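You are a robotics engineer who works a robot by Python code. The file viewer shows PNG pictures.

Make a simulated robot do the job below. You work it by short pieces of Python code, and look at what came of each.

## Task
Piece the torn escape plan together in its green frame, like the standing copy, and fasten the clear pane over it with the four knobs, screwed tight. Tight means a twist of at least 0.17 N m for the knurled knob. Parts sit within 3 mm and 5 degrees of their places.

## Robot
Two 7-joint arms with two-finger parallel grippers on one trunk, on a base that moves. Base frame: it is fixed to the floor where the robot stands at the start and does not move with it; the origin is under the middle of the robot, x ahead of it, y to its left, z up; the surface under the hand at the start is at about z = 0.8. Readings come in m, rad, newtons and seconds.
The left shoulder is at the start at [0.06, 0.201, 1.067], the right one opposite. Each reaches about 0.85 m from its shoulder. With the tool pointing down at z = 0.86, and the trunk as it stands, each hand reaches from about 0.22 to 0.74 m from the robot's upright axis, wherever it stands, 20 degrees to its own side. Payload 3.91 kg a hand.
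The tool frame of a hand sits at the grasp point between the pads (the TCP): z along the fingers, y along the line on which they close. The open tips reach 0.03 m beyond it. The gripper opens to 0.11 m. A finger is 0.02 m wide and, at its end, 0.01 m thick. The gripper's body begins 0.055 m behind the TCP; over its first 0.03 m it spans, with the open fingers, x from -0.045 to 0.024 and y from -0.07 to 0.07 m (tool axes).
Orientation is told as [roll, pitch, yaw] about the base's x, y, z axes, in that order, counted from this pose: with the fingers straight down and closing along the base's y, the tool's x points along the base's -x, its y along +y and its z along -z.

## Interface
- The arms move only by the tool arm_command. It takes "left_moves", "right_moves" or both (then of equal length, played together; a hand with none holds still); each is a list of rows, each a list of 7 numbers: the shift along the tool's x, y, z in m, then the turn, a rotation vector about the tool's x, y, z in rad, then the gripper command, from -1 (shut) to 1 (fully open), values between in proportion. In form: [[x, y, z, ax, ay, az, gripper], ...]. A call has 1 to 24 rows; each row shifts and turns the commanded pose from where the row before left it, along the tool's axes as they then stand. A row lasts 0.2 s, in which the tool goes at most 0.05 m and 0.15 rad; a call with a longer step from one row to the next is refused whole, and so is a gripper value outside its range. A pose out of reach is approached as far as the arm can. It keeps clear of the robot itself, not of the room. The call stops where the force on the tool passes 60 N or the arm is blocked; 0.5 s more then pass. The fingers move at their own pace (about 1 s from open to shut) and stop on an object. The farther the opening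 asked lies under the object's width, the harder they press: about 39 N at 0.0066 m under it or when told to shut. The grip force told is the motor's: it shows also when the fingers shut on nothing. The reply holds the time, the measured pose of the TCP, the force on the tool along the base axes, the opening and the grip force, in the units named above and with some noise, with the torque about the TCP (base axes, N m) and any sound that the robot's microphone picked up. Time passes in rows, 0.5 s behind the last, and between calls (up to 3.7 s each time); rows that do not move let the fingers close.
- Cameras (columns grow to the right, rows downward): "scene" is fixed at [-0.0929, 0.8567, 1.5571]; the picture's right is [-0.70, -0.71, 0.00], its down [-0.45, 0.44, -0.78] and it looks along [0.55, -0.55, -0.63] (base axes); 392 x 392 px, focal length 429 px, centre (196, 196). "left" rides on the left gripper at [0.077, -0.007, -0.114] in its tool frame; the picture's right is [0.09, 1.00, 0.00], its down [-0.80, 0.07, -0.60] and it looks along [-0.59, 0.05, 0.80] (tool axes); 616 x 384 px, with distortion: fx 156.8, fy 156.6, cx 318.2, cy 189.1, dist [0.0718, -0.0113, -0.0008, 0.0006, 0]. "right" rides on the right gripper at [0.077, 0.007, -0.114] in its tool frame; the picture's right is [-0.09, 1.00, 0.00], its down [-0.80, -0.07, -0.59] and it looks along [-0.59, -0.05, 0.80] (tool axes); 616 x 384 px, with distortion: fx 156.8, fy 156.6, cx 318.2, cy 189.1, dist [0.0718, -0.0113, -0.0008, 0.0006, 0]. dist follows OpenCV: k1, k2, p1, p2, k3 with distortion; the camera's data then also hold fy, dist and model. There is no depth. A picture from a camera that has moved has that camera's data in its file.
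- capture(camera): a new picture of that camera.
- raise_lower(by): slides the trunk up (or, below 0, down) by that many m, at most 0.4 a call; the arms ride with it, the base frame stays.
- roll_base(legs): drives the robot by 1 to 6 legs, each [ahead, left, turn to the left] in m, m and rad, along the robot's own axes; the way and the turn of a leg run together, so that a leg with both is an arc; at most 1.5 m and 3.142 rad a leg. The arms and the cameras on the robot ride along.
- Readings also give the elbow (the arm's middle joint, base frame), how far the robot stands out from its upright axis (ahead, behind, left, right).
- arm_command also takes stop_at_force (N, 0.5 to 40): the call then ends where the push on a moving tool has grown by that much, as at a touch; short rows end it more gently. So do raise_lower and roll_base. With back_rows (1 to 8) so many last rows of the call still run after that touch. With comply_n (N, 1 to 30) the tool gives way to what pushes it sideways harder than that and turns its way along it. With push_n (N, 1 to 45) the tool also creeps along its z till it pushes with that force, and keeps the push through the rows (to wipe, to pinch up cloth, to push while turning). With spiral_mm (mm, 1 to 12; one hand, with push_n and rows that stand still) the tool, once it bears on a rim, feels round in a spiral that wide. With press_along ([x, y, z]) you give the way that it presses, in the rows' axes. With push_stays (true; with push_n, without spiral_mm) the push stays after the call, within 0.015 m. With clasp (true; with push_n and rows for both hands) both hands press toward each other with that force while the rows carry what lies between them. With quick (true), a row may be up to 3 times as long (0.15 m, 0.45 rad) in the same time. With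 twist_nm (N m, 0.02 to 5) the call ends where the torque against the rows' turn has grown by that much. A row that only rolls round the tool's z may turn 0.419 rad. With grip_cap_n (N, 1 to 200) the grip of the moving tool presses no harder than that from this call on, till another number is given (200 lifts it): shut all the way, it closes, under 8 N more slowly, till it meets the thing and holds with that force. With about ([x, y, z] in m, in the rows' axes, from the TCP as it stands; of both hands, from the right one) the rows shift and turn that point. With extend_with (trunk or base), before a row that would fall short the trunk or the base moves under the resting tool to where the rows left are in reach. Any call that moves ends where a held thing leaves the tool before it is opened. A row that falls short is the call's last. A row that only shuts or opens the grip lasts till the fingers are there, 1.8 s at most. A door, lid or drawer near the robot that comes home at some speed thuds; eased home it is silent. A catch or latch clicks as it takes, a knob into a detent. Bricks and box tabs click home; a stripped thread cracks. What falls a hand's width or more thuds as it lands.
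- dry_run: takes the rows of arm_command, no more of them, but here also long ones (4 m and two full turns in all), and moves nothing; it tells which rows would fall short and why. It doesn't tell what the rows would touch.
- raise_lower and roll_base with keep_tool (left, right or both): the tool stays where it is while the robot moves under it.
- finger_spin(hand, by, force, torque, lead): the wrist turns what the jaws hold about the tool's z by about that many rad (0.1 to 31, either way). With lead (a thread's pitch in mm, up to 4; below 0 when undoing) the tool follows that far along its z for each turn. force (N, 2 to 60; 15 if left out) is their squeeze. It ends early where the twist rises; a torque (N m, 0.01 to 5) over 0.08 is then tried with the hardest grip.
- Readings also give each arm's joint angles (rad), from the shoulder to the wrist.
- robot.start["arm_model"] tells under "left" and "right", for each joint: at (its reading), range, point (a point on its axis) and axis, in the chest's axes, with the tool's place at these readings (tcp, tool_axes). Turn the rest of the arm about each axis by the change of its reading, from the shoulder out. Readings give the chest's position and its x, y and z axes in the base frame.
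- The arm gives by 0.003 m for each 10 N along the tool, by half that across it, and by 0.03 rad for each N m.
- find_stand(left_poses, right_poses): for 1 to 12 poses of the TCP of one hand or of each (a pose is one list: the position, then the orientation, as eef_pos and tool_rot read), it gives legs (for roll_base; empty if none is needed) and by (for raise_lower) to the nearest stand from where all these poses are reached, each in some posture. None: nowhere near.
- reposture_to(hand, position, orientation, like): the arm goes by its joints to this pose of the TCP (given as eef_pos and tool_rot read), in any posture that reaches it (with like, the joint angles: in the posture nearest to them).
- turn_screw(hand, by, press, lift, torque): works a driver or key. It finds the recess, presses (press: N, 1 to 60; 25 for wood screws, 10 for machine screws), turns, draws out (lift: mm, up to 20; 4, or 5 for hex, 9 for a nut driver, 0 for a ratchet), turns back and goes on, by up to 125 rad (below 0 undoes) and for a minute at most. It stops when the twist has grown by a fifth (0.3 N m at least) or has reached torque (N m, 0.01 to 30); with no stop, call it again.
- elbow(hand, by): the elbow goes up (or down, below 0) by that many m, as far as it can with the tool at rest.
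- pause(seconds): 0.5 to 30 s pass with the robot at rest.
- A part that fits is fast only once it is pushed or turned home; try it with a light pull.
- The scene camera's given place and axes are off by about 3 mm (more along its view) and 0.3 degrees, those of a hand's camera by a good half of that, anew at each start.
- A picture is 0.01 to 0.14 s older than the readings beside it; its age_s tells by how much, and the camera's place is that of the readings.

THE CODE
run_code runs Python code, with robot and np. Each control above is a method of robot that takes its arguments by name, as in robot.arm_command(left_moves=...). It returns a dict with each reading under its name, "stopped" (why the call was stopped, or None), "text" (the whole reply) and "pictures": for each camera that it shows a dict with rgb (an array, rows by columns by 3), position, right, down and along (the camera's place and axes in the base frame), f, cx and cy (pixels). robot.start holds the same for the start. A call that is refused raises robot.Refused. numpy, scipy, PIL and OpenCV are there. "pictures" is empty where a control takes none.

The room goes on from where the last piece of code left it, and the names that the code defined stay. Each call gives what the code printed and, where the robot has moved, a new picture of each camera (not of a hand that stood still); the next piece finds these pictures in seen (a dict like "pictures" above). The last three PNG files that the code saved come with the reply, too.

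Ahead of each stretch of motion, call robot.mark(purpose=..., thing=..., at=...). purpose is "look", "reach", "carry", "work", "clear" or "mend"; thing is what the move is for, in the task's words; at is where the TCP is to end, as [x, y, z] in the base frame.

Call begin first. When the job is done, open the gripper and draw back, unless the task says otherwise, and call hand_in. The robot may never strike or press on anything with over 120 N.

Request:
begin()

```text
The code runs in /workdir/runs/start0.
clock: 0.0
left_eef_pos: [0.4064, 0.4067, 1.0931]
left_tool_rot: [-0.002, 0.003, 0.0]
left_contact_force: [0.3, 0.1, 0.0]
left_wrist_torque: [0.01, 0.0, 0.01]
left_grip_width: 0.1101
left_gripper_force: 0.2
left_joint angles: [0.23, 0.159, -0.099, 1.557, -0.325, 1.323, -0.264]
left_elbow: [0.1136, 0.3274, 1.3776]
right_eef_pos: [0.3774, -0.0004, 1.1378]
right_tool_rot: [-0.001, 0.001, 0.0]
right_contact_force: [-0.1, 0.0, -0.8]
right_wrist_torque: [-0.04, 0.02, 0.0]
right_grip_width: 0.1097
right_gripper_force: 0.1
right_joint angles: [-0.784, 0.412, -0.073, 1.55, -0.236, 1.419, 0.778]
right_elbow: [0.1592, -0.2183, 1.3921]
trunk travel left (down, up): [-0.511, 0.079]
robot x, y, heading: [0.0026, 0.0007, 0.002]
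stands out: [0.451, 0.287, 0.477, 0.298]
chest position: [0.0006, 0.0013, 1.0676]
chest axes: [[1.0, 0.0, -0.0014], [0.0, 1.0, -0.0008], [0.0014, 0.0008, 1.0]]
at 0 s; pictures: scene, right, left
```

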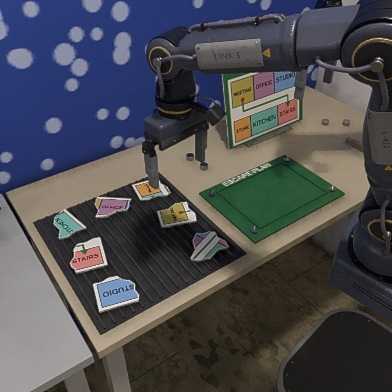

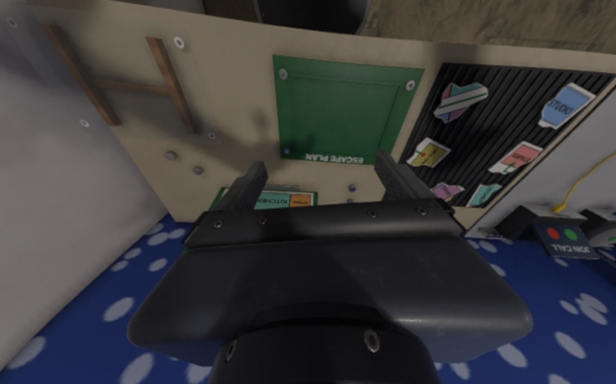

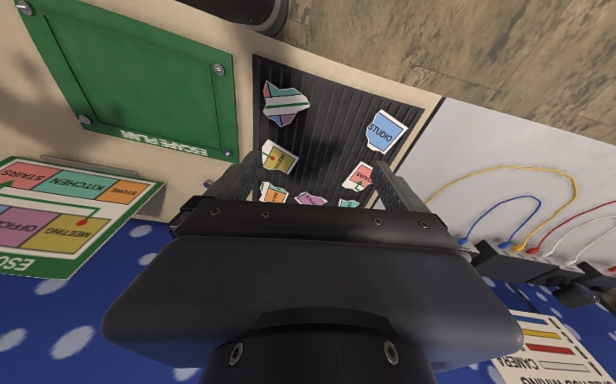

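```python
import numpy as np, cv2
from PIL import Image
S=robot.start
print(S.keys())
for k,p in S['pictures'].items():
    print(k,{a:(b if a!='rgb' else b.shape) for a,b in p.items()})
print(S['arm_model'])
def up(img,box,s,name):
    x0,y0,x1,y1=box
    im=Image.fromarray(img[y0:y1,x0:x1]).resize((int((x1-x0)*s),int((y1-y0)*s)),Image.BICUBIC)
    im.save(name)
up(S['pictures']['scene']['rgb'],(0,50,392,370),3.5,'s.png')
up(S['pictures']['right']['rgb'],(0,0,616,260),2.5,'r.png')
up(S['pictures']['left']['rgb'],(0,0,460,290),3,'l.png')
```

```text
dict_keys(['stopped', 'text', 'clock', 'left_eef_pos', 'left_tool_rot', 'left_contact_force', 'left_wrist_torque', 'left_grip_width', 'left_gripper_force', 'left_joint angles', 'left_elbow', 'right_eef_pos', 'right_tool_rot', 'right_contact_force', 'right_wrist_torque', 'right_grip_width', 'right_gripper_force', 'right_joint angles', 'right_elbow', 'trunk travel left (down, up)', 'robot x, y, heading', 'stands out', 'chest position', 'chest axes', 'pictures', 'arm_model'])
scene {'position': array([-0.0929,  0.8567,  1.5571]), 'right': array([-0.705 , -0.7092,  0.    ]), 'down': array([-0.447 ,  0.4444, -0.7763]), 'along': array([ 0.5506, -0.5473, -0.6303]), 'f': 429.2, 'cx': 196.0, 'cy': 196.0, 'age_s': 0.048, 'rgb': (392, 392, 3)}
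right {'position': array([0.301 , 0.0051, 1.2523]), 'right': array([ 0.0873,  0.9961, -0.0013]), 'down': array([ 0.8013, -0.0694,  0.5942]), 'along': array([ 0.5919, -0.0529, -0.8044]), 'f': 156.8, 'cx': 318.2, 'cy': 189.1, 'fy': 156.6, 'dist': array([ 0.0718, -0.0113, -0.0008,  0.0006,  0.    ]), 'model': 'radial', 'age_s': 0.03, 'rgb': (384, 616, 3)}
left {'position': array([0.3303, 0.4011, 1.2087]), 'right': array([-0.0875,  0.9961,  0.0014]), 'down': array([0.8015, 0.0696, 0.5941]), 'along': array([ 0.5917,  0.0531, -0.8044]), 'f': 156.8, 'cx': 318.2, 'cy': 189.1, 'fy': 156.6, 'dist': array([ 0.0718, -0.0113, -0.0008,  0.0006,  0.    ]), 'model': 'radial', 'age_s': 0.037, 'rgb': (384, 616, 3)}
{'left': {'at': [0.23091, 0.1583, -0.09948, 1.55736, -0.32498, 1.32244, -0.26424], 'range': [[-2.25147, 2.25147], [-1.46608, 2.05949], [-2.56563, 2.56563], [0.03491, 2.6529], [-2.86234, 2.86234], [-2.00713, 2.00713], [-3.00197, 3.00197]], 'point': [[0.0587, 0.1454, -0.1508], [0.0585, 0.2005, 0.0005], [0.0739, 0.2382, 0.0933], [0.1099, 0.3261, 0.31], [0.2034, 0.3514, 0.2857], [0.402, 0.4052, 0.234], [0.4021, 0.4052, 0.164]], 'axis': [[-0.0013, 0.3421, 0.9397], [-0.2283, 0.9147, -0.3334], [-0.1522, -0.3717, -0.9158], [-0.3227, 0.8945, -0.3095], [-0.9362, -0.2534, 0.2437], [-0.2612, 0.9653, 0.0003], [-0.0019, -0.0008, 1.0]], 'slides': [False, False, False, False, False, False, False], 'tcp': [0.4024, 0.4054, 0.029], 'tool_axes': [[-1.0, 0.0, -0.0019], [0.0, 1.0, 0.0008], [0.0019, 0.0008, -1.0]]}, 'right': {'at': [-0.784, 0.41172, -0.07243, 1.55038, -0.23597, 1.41825, 0.77807], 'range': [[-2.25147, 2.25147], [-1.46608, 2.05949], [-2.56563, 2.56563], [0.03491, 2.6529], [-2.86234, 2.86234], [-2.00713, 2.00713], [-3.00197, 3.00197]], 'point': [[0.0587, -0.147, -0.151], [0.0585, -0.2023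, 0.0001], [0.0871, -0.2073, 0.0973], [0.1538, -0.2191, 0.324], [0.2241, -0.1498, 0.309], [0.3735, -0.0026, 0.2772], [0.3736, -0.0025, 0.2072]], 'axis': [[0.0013, 0.3437, -0.9391], [-0.7065, 0.6649, 0.2423], [0.2819, -0.0497, 0.9582], [-0.6577, 0.7171, 0.2307], [0.7042, 0.694, -0.15], [-0.702, 0.7122, -0.0005], [0.0017, 0.001, -1.0]], 'slides': [False, False, False, False, False, False, False], 'tcp': [0.3738, -0.0023, 0.0722], 'tool_axes': [[-1.0, -0.0002, -0.0017], [-0.0002, 1.0, 0.001], [0.0017, 0.001, -1.0]]}}
at 0 s; pictures: s.png, r.png, l.png
```

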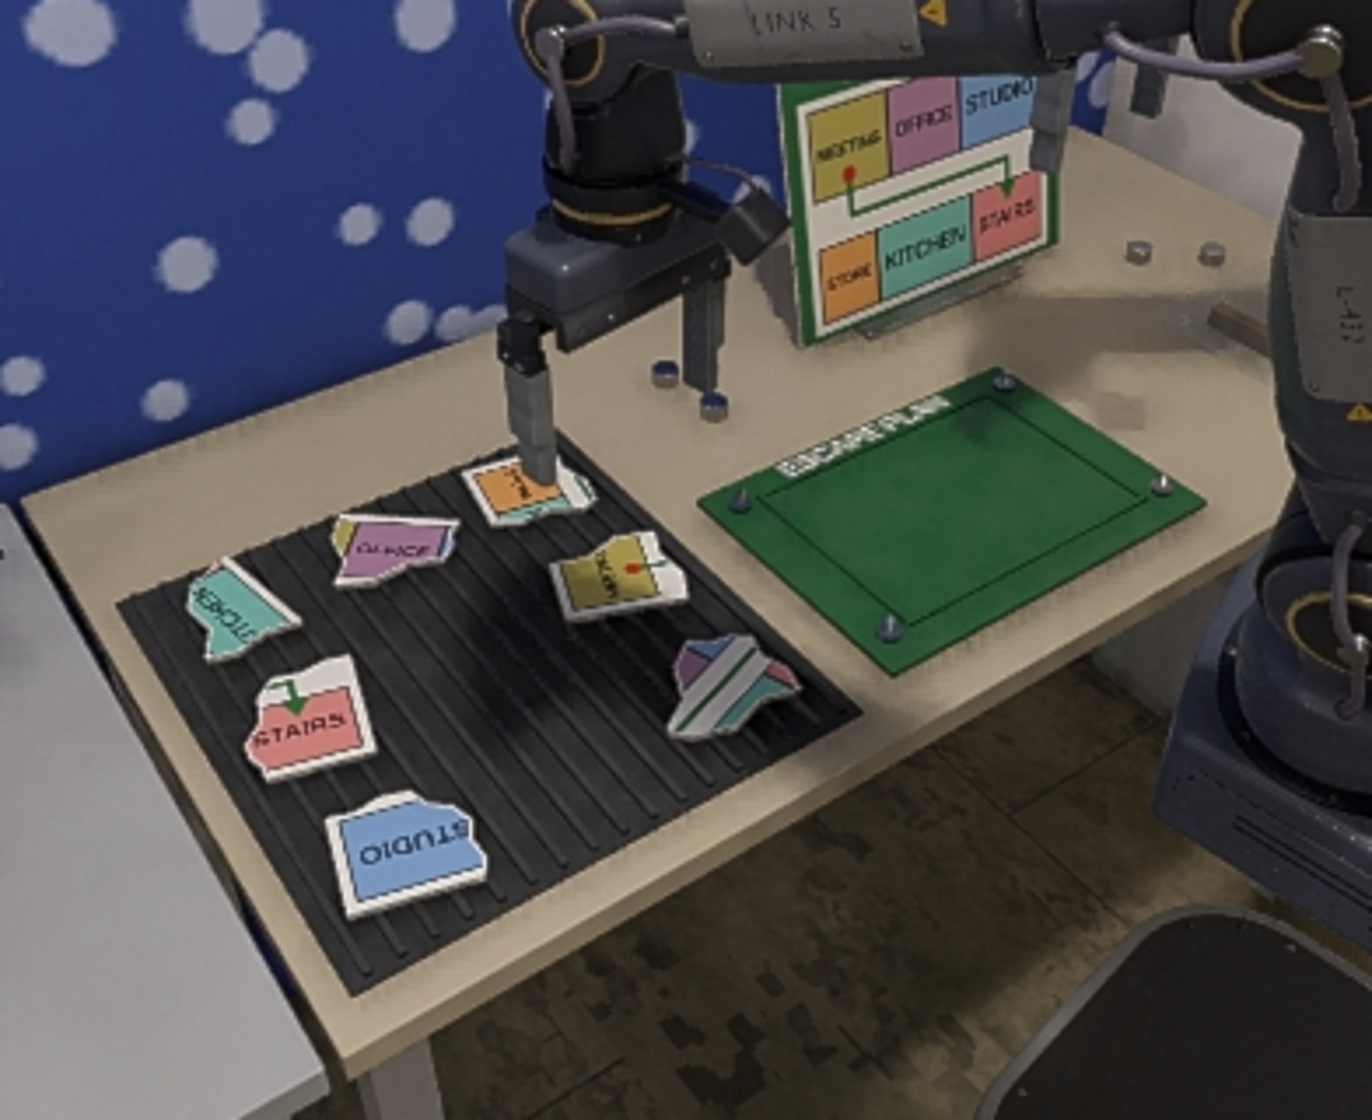

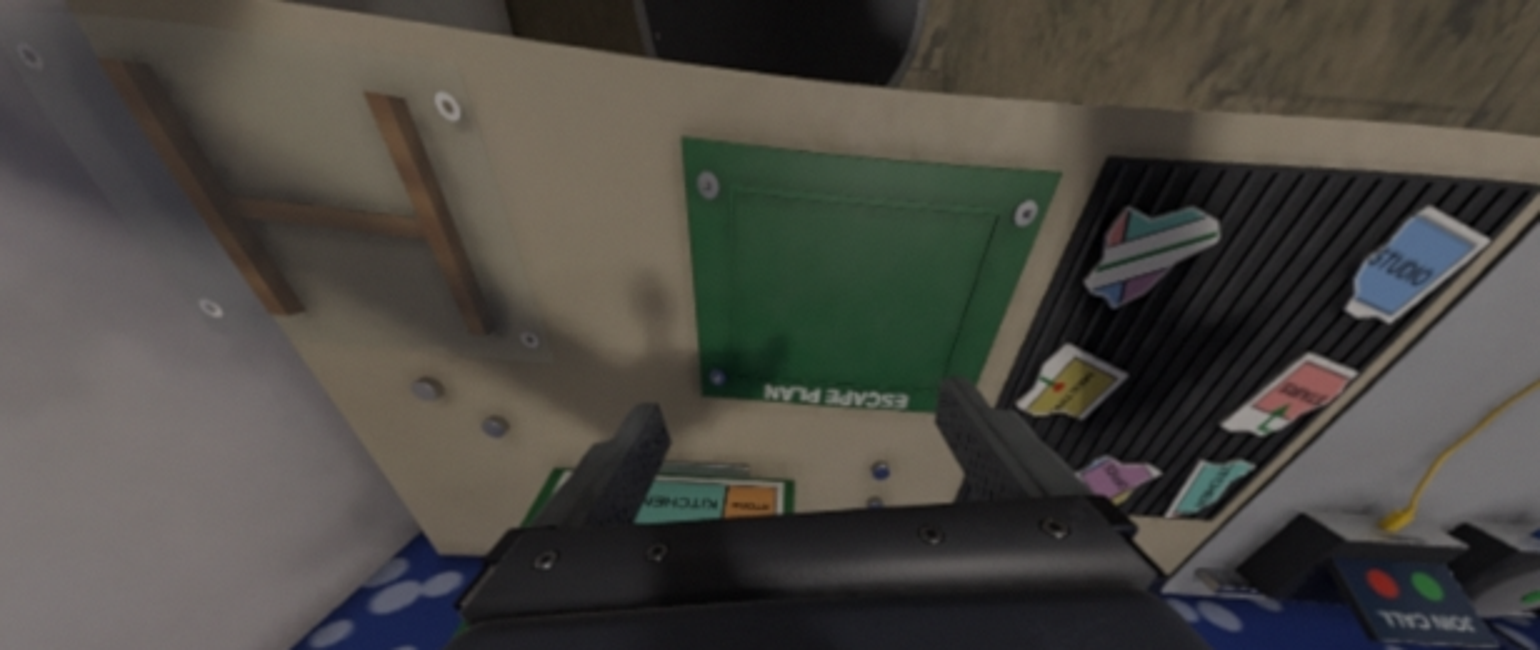

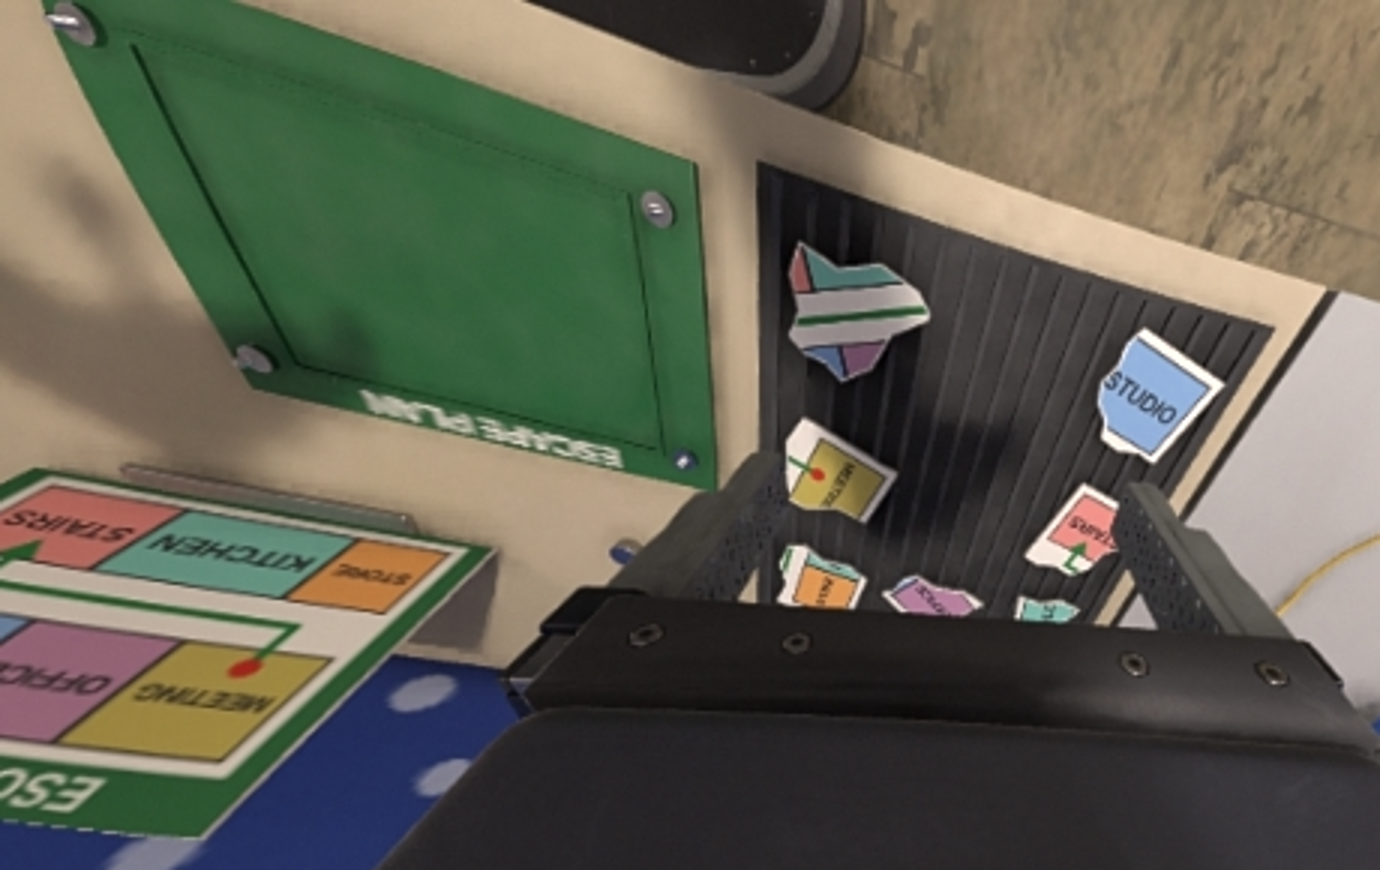

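```python
from scipy.spatial.transform import Rotation as Rot
import time
def camR(p):
    R=np.array([p['right'],p['down'],p['along']],float)
    u,s,vt=np.linalg.svd(R); return u@vt
def proj(p,P):
    P=np.asarray(P,float); sh=P.shape[:-1]; P=P.reshape(-1,3)
    Q=(P-p['position'])@camR(p).T
    z=np.maximum(Q[:,2],1e-6)
    x=Q[:,0]/z;y=Q[:,1]/z
    bad=Q[:,2]<=1e-4
    if 'dist' in p:
        k1,k2,p1,p2,k3=p['dist']; r2=x*x+y*y
        bad|=r2>6.0
        f=1+k1*r2+k2*r2*r2+k3*r2**3
        x,y=x*f+2*p1*x*y+p2*(r2+2*x*x), y*f+p1*(r2+2*y*y)+2*p2*x*y
    u=p['f']*x+p['cx']; v=p.get('fy',p['f'])*y+p['cy']
    u[bad]=-1e4;v[bad]=-1e4
    return np.stack([u,v],-1).reshape(sh+(2,))
def ray(p,uv):
    uv=np.asarray(uv,float).reshape(-1,2)
    xd=(uv[:,0]-p['cx'])/p['f']; yd=(uv[:,1]-p['cy'])/p.get('fy',p['f'])
    x,y=xd.copy(),yd.copy()
    if 'dist' in p:
        k1,k2,p1,p2,k3=p['dist']
        for i in range(60):
            r2=x*x+y*y; f=1+k1*r2+k2*r2*r2+k3*r2**3
            x,y=(xd-(2*p1*x*y+p2*(r2+2*x*x)))/f,(yd-(p1*(r2+2*y*y)+2*p2*x*y))/f
    d=np.stack([x,y,np.ones_like(x)],-1)@camR(p)
    return d/np.linalg.norm(d,axis=1,keepdims=True)
def onz(p,uv,z):
    d=ray(p,uv); t=(z-p['position'][2])/d[:,2]
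    return p['position']+d*t[:,None]
def tri(obs):
    A=np.zeros((3,3));b=np.zeros(3)
    for p,uv in obs:
        d=ray(p,uv)[0];M=np.eye(3)-np.outer(d,d);A+=M;b+=M@p['position']
    X=np.linalg.solve(A,b)
    return X,[np.round(proj(p,X)-uv,2) for p,uv in obs]
PIXOFF=0.0
def ortho(p,xr,yr,z,res=0.0005,img=None):
    # picture: up = +x, left = +y
    xs=np.arange(xr[1],xr[0],-res); ys=np.arange(yr[1],yr[0],-res)
    X,Y=np.meshgrid(xs,ys,indexing='ij')
    uv=proj(p,np.stack([X,Y,np.full_like(X,z)],-1)).astype(np.float32)
    im=p['rgb'] if img is None else img
    return cv2.remap(im,uv[...,0]-PIXOFF,uv[...,1]-PIXOFF,cv2.INTER_CUBIC)
def grid(im,xr,yr,res,step=0.05,col=(255,255,0)):
    im=np.ascontiguousarray(np.clip(im,0,255).astype(np.uint8)); ov=im.copy()
    for x in np.arange(np.ceil(xr[0]/step)*step,xr[1],step):
        r=int(round((xr[1]-x)/res)); cv2.line(ov,(0,r),(im.shape[1],r),col,1); cv2.putText(im,'%.3f'%x,(2,r-2),0,0.4,col,1); cv2.putText(ov,'%.3f'%x,(2,r-2),0,0.4,col,1)
    for y in np.arange(np.ceil(yr[0]/step)*step,yr[1],step):
        c=int(round((yr[1]-y)/res)); cv2.line(ov,(c,0),(c,im.shape[0]),col,1); cv2.putText(im,'%.3f'%y,(c+2,12),0,0.4,col,1); cv2.putText(ov,'%.3f'%y,(c+2,12),0,0.4,col,1)
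    return cv2.addWeighted(im,0.7,ov,0.3,0)
def save(im,n): Image.fromarray(np.clip(im,0,255).astype(np.uint8)).save(n)
def cap(cam,n=1):
    ps=[]
    for i in range(n):
        r=robot.capture(camera=cam); ps.append(r['pictures'][cam])
    p=dict(ps[0]); p['rgb']=np.mean([q['rgb'].astype(np.float32) for q in ps],0)
    for k in ['position','right','down','along']: p[k]=np.mean([q[k] for q in ps],0)
    p['all']=ps
    return p
t=time.time()
r=robot.capture(camera='scene'); print(r.keys(), r['text'], time.time()-t)
P0={c:cap(c,6) for c in ['scene','left','right']}
print(time.time()-t)
for c in P0: print(c,np.array([q['position'] for q in P0[c]['all']]), np.std([q['rgb'].astype(float) for q in P0[c]['all']],0).mean())
xr=(0.15,0.85);yr=(-0.6,0.7)
for c in P0: save(grid(ortho(P0[c],xr,yr,0.8,0.0008),xr,yr,0.0008),c+'.png')
```

```text
dict_keys(['stopped', 'text', 'taken', 'pictures']) taken 0.2688424587249756
4.392898797988892
scene [[-0.0929  0.8567  1.5571]
 [-0.0929  0.8567  1.5571]
 [-0.0929  0.8567  1.5571]
 [-0.0929  0.8567  1.5571]
 [-0.0929  0.8567  1.5571]
 [-0.0929  0.8567  1.5571]] 0.6634562288467413
left [[0.3303 0.4011 1.2087]
 [0.3303 0.4011 1.2087]
 [0.3303 0.4011 1.2087]
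 [0.3303 0.4011 1.2087]
 [0.3303 0.4011 1.2087]
 [0.3303 0.4011 1.2087]] 2.403415163372536
right [[0.301  0.0051 1.2523]
 [0.301  0.0051 1.2523]
 [0.301  0.0051 1.2523]
 [0.301  0.0051 1.2523]
 [0.301  0.0051 1.2523]
 [0.301  0.0051 1.2523]] 2.586414509955186
at 0 s; pictures: scene.png, left.png, right.png
```

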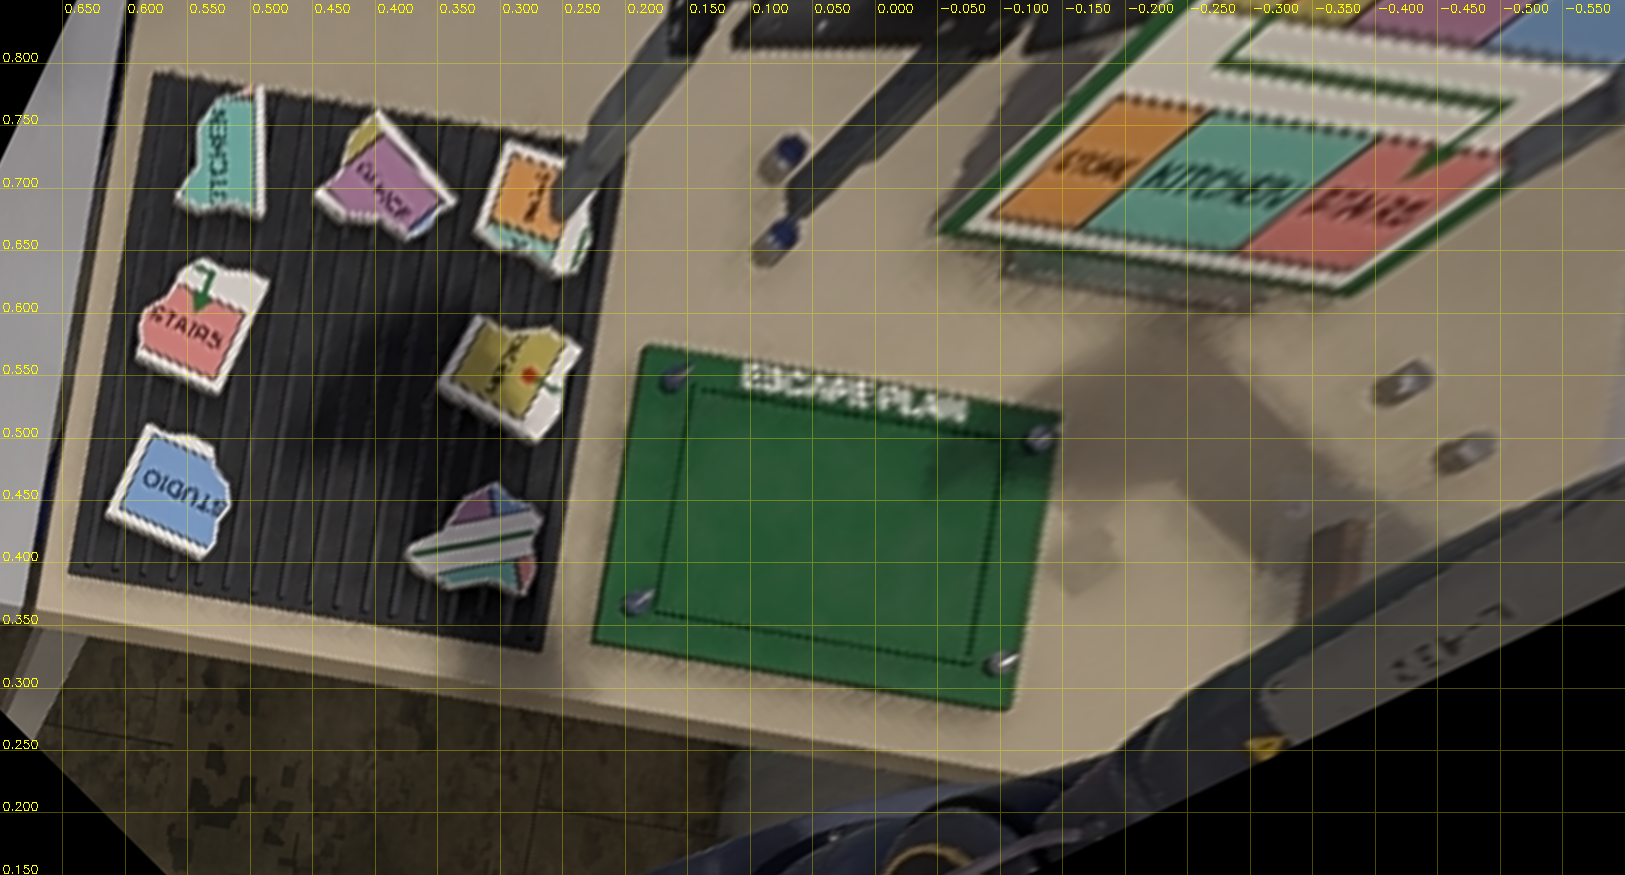

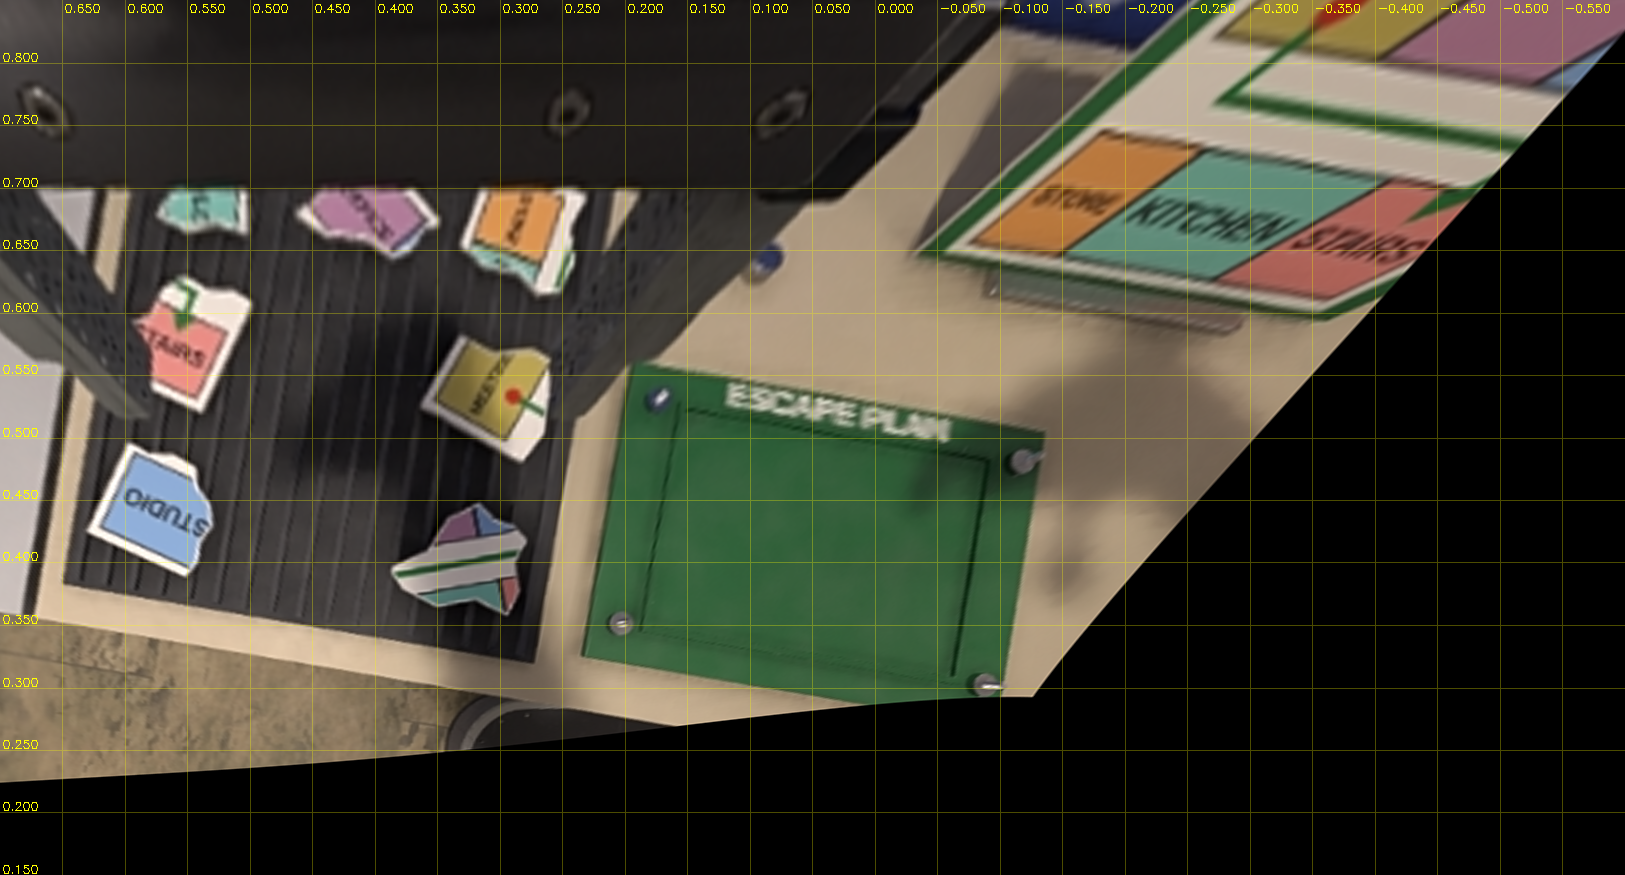

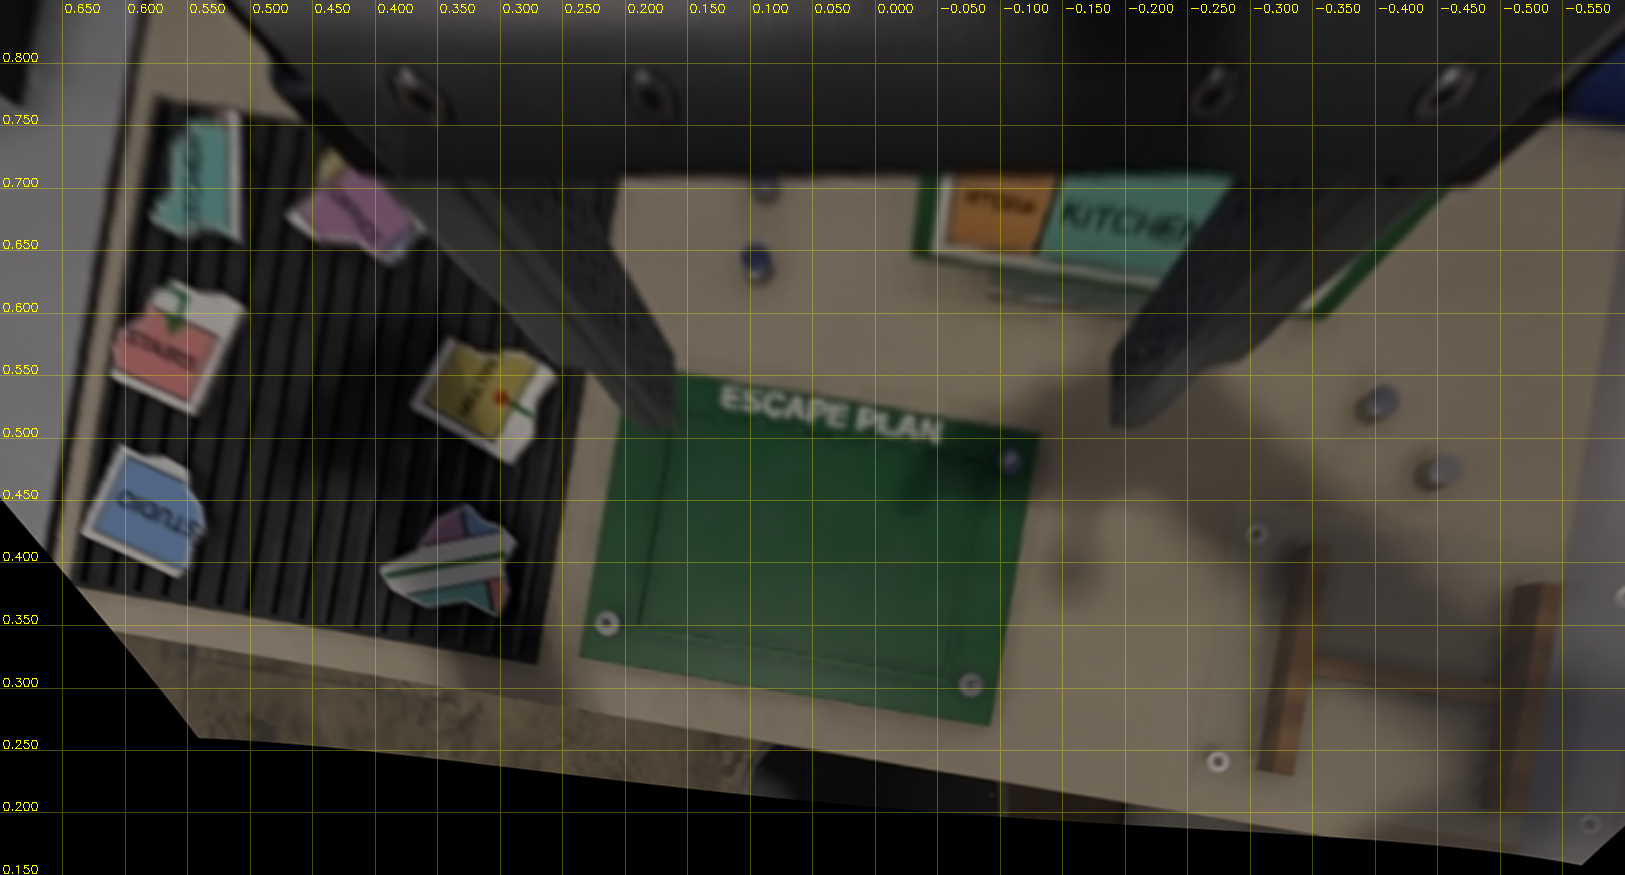

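```python
def zoom(p,box,s,name=None,gain=1.0,ticks=10,pts=None):
    x0,y0,x1,y1=box
    img=np.clip(np.asarray(p['rgb'],np.float32)*gain,0,255)
    M=np.array([[s,0,-x0*s],[0,s,-y0*s]],float)
    im=cv2.warpAffine(img,M,(int((x1-x0)*s),int((y1-y0)*s)),flags=cv2.INTER_CUBIC)
    im=np.ascontiguousarray(np.clip(im,0,255).astype(np.uint8))
    if ticks:
        for u in range(int(np.ceil(x0/ticks)*ticks),int(x1),ticks):
            c=int((u-x0)*s); cv2.line(im,(c,0),(c,8),(255,255,0),1); cv2.putText(im,str(u),(c-10,20),0,0.4,(255,255,0),1)
        for v in range(int(np.ceil(y0/ticks)*ticks),int(y1),ticks):
            c=int((v-y0)*s); cv2.line(im,(0,c),(8,c),(255,255,0),1); cv2.putText(im,str(v),(10,c+4),0,0.4,(255,255,0),1)
    if pts is not None:
        for u,v in np.reshape(pts,(-1,2)):
            cv2.circle(im,(int(round((u-x0)*s)),int(round((v-y0)*s))),2,(255,0,255),-1)
    if name: save(im,name)
    return im
zoom(P0['scene'],(30,165,250,335),7,'a.png')
zoom(P0['scene'],(175,105,365,250),8,'b.png')
zoom(P0['right'],(0,0,240,190),6,'c.png',gain=1.6)
```

```text
at 0 s; pictures: a.png, b.png, c.png
```

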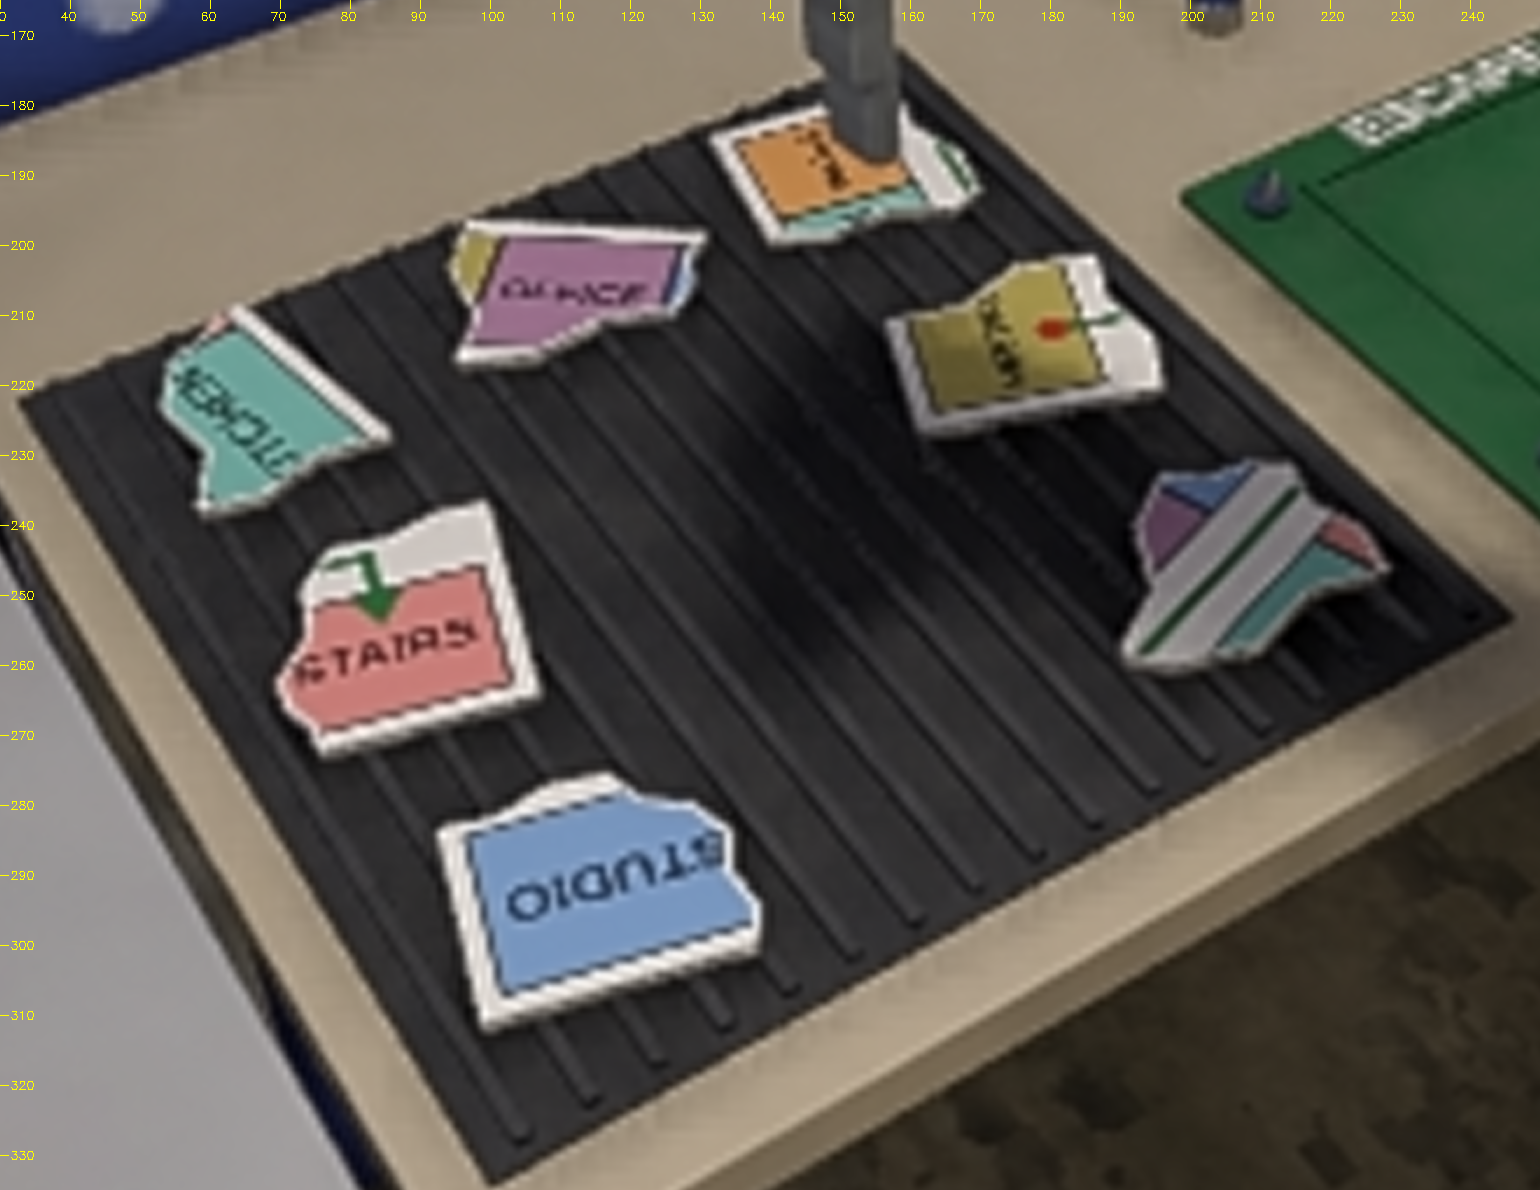

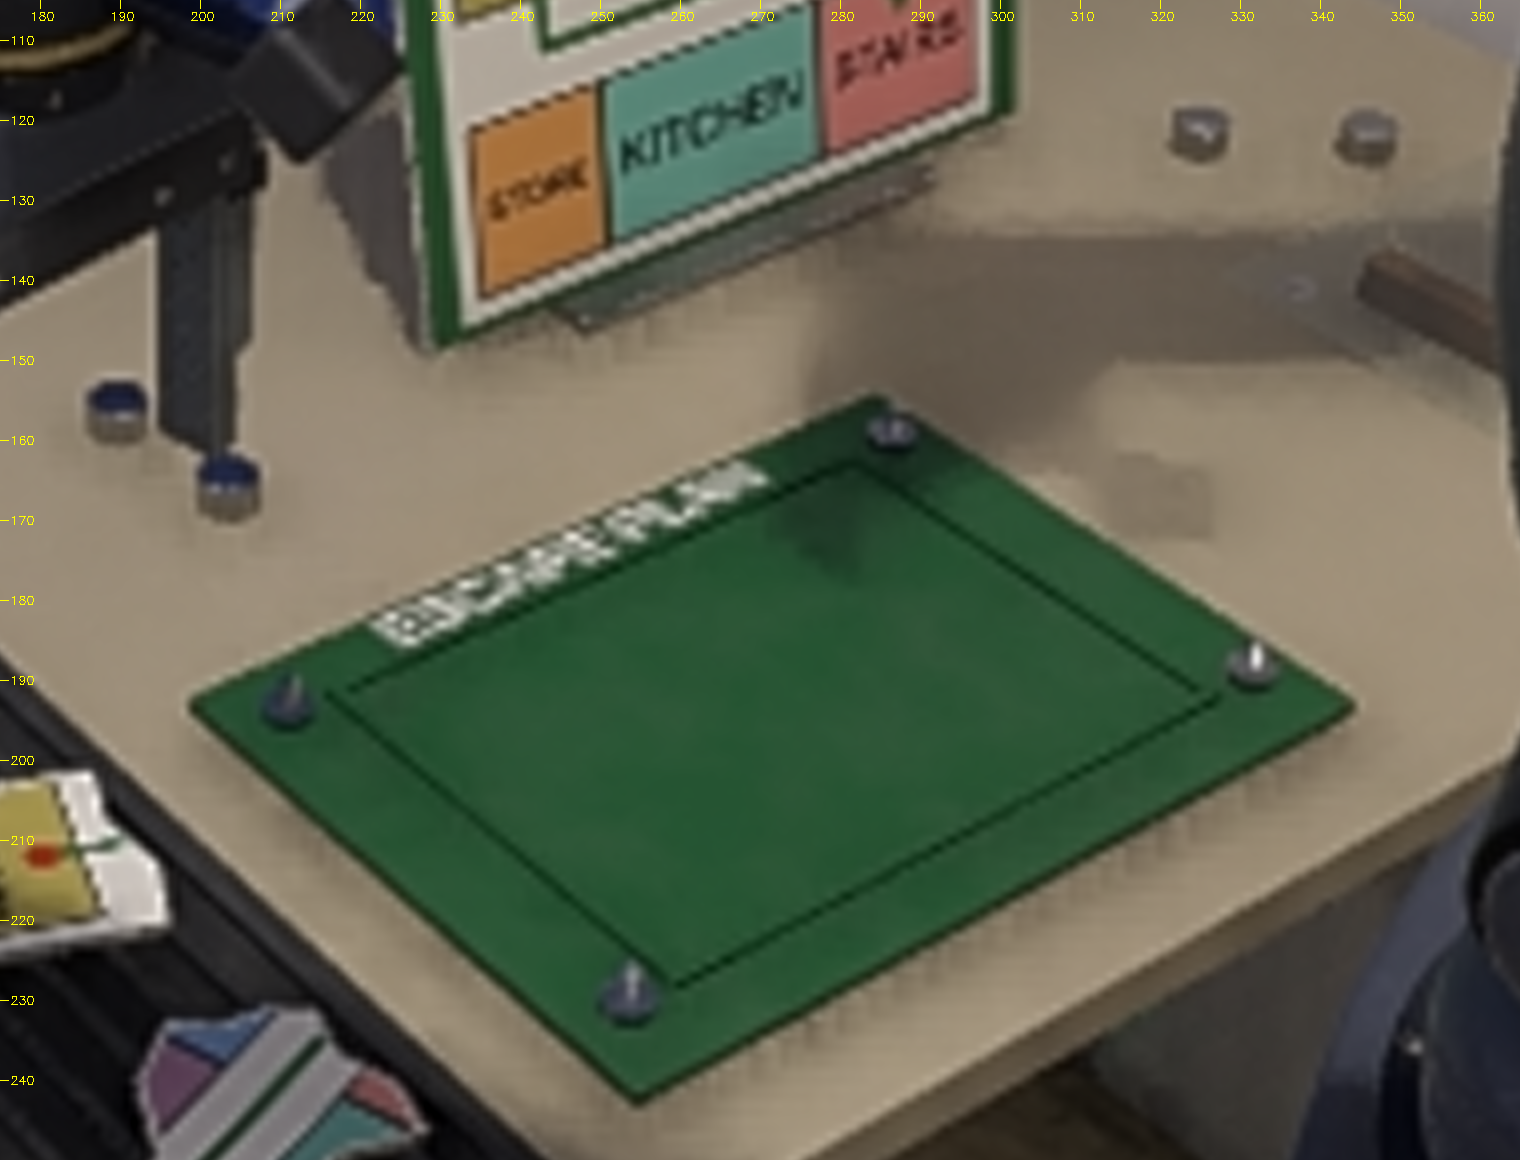

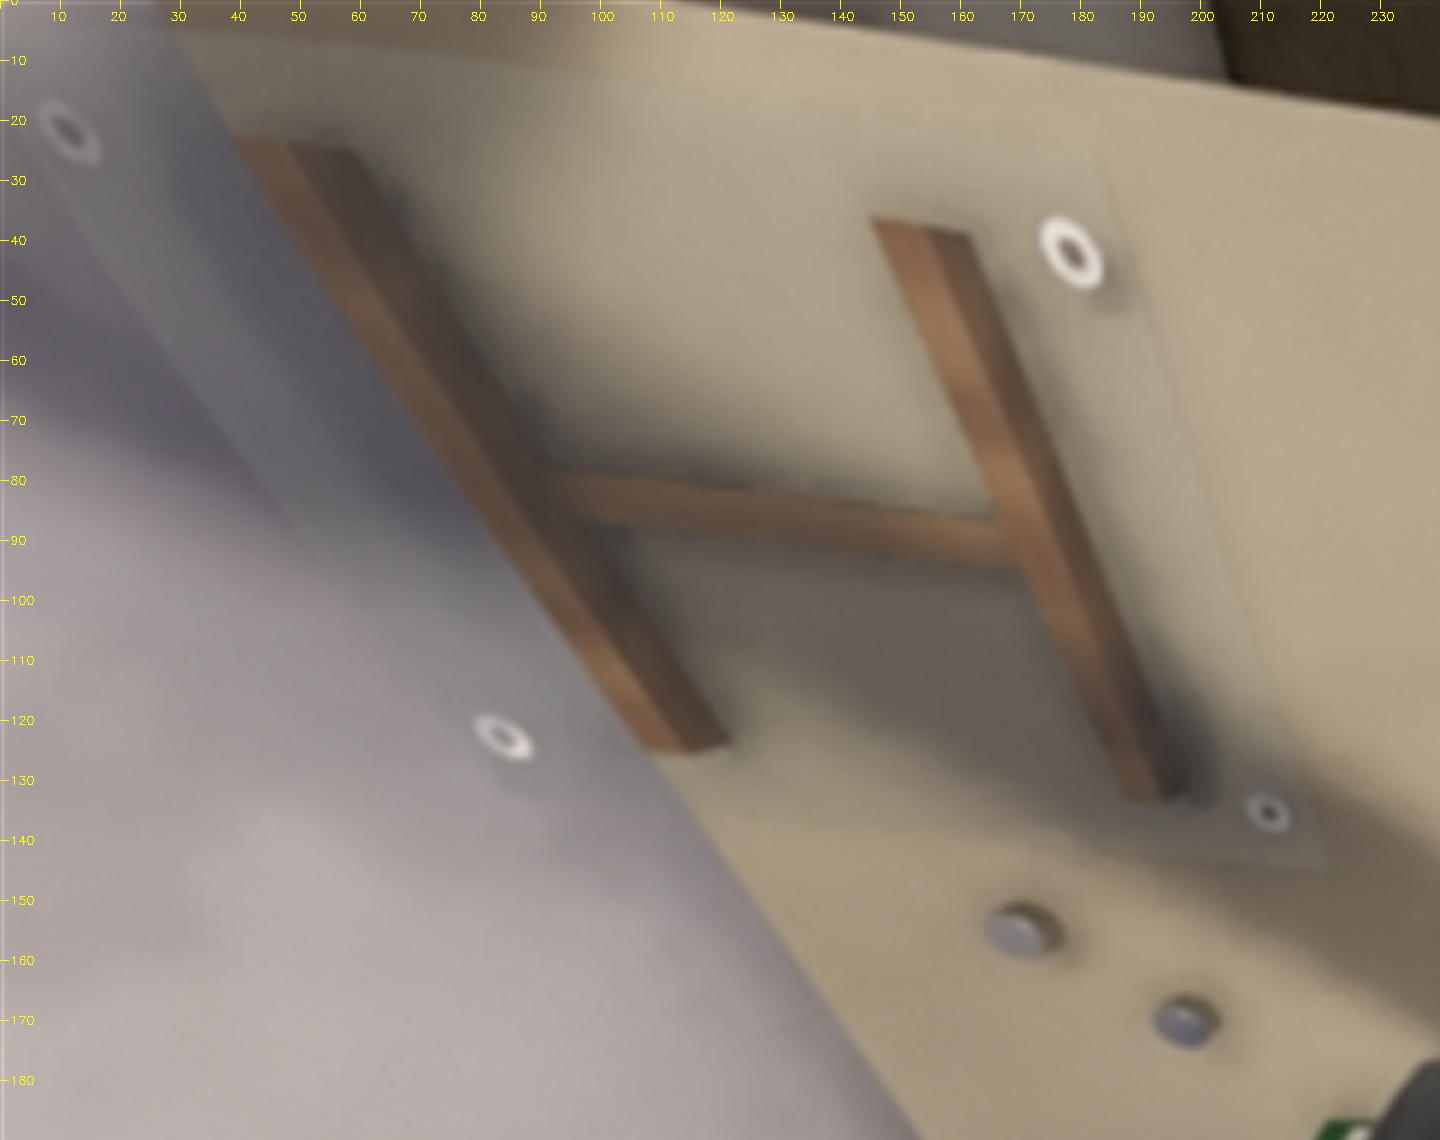

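```python
zoom(P0['left'],(0,0,250,180),6,'a.png',gain=1.2)
zoom(P0['left'],(240,45,440,215),7,'b.png',gain=1.2)
zoom(P0['right'],(260,45,510,205),6,'c.png',gain=1.7)
```

```text
at 0 s; pictures: a.png, b.png, c.png
```

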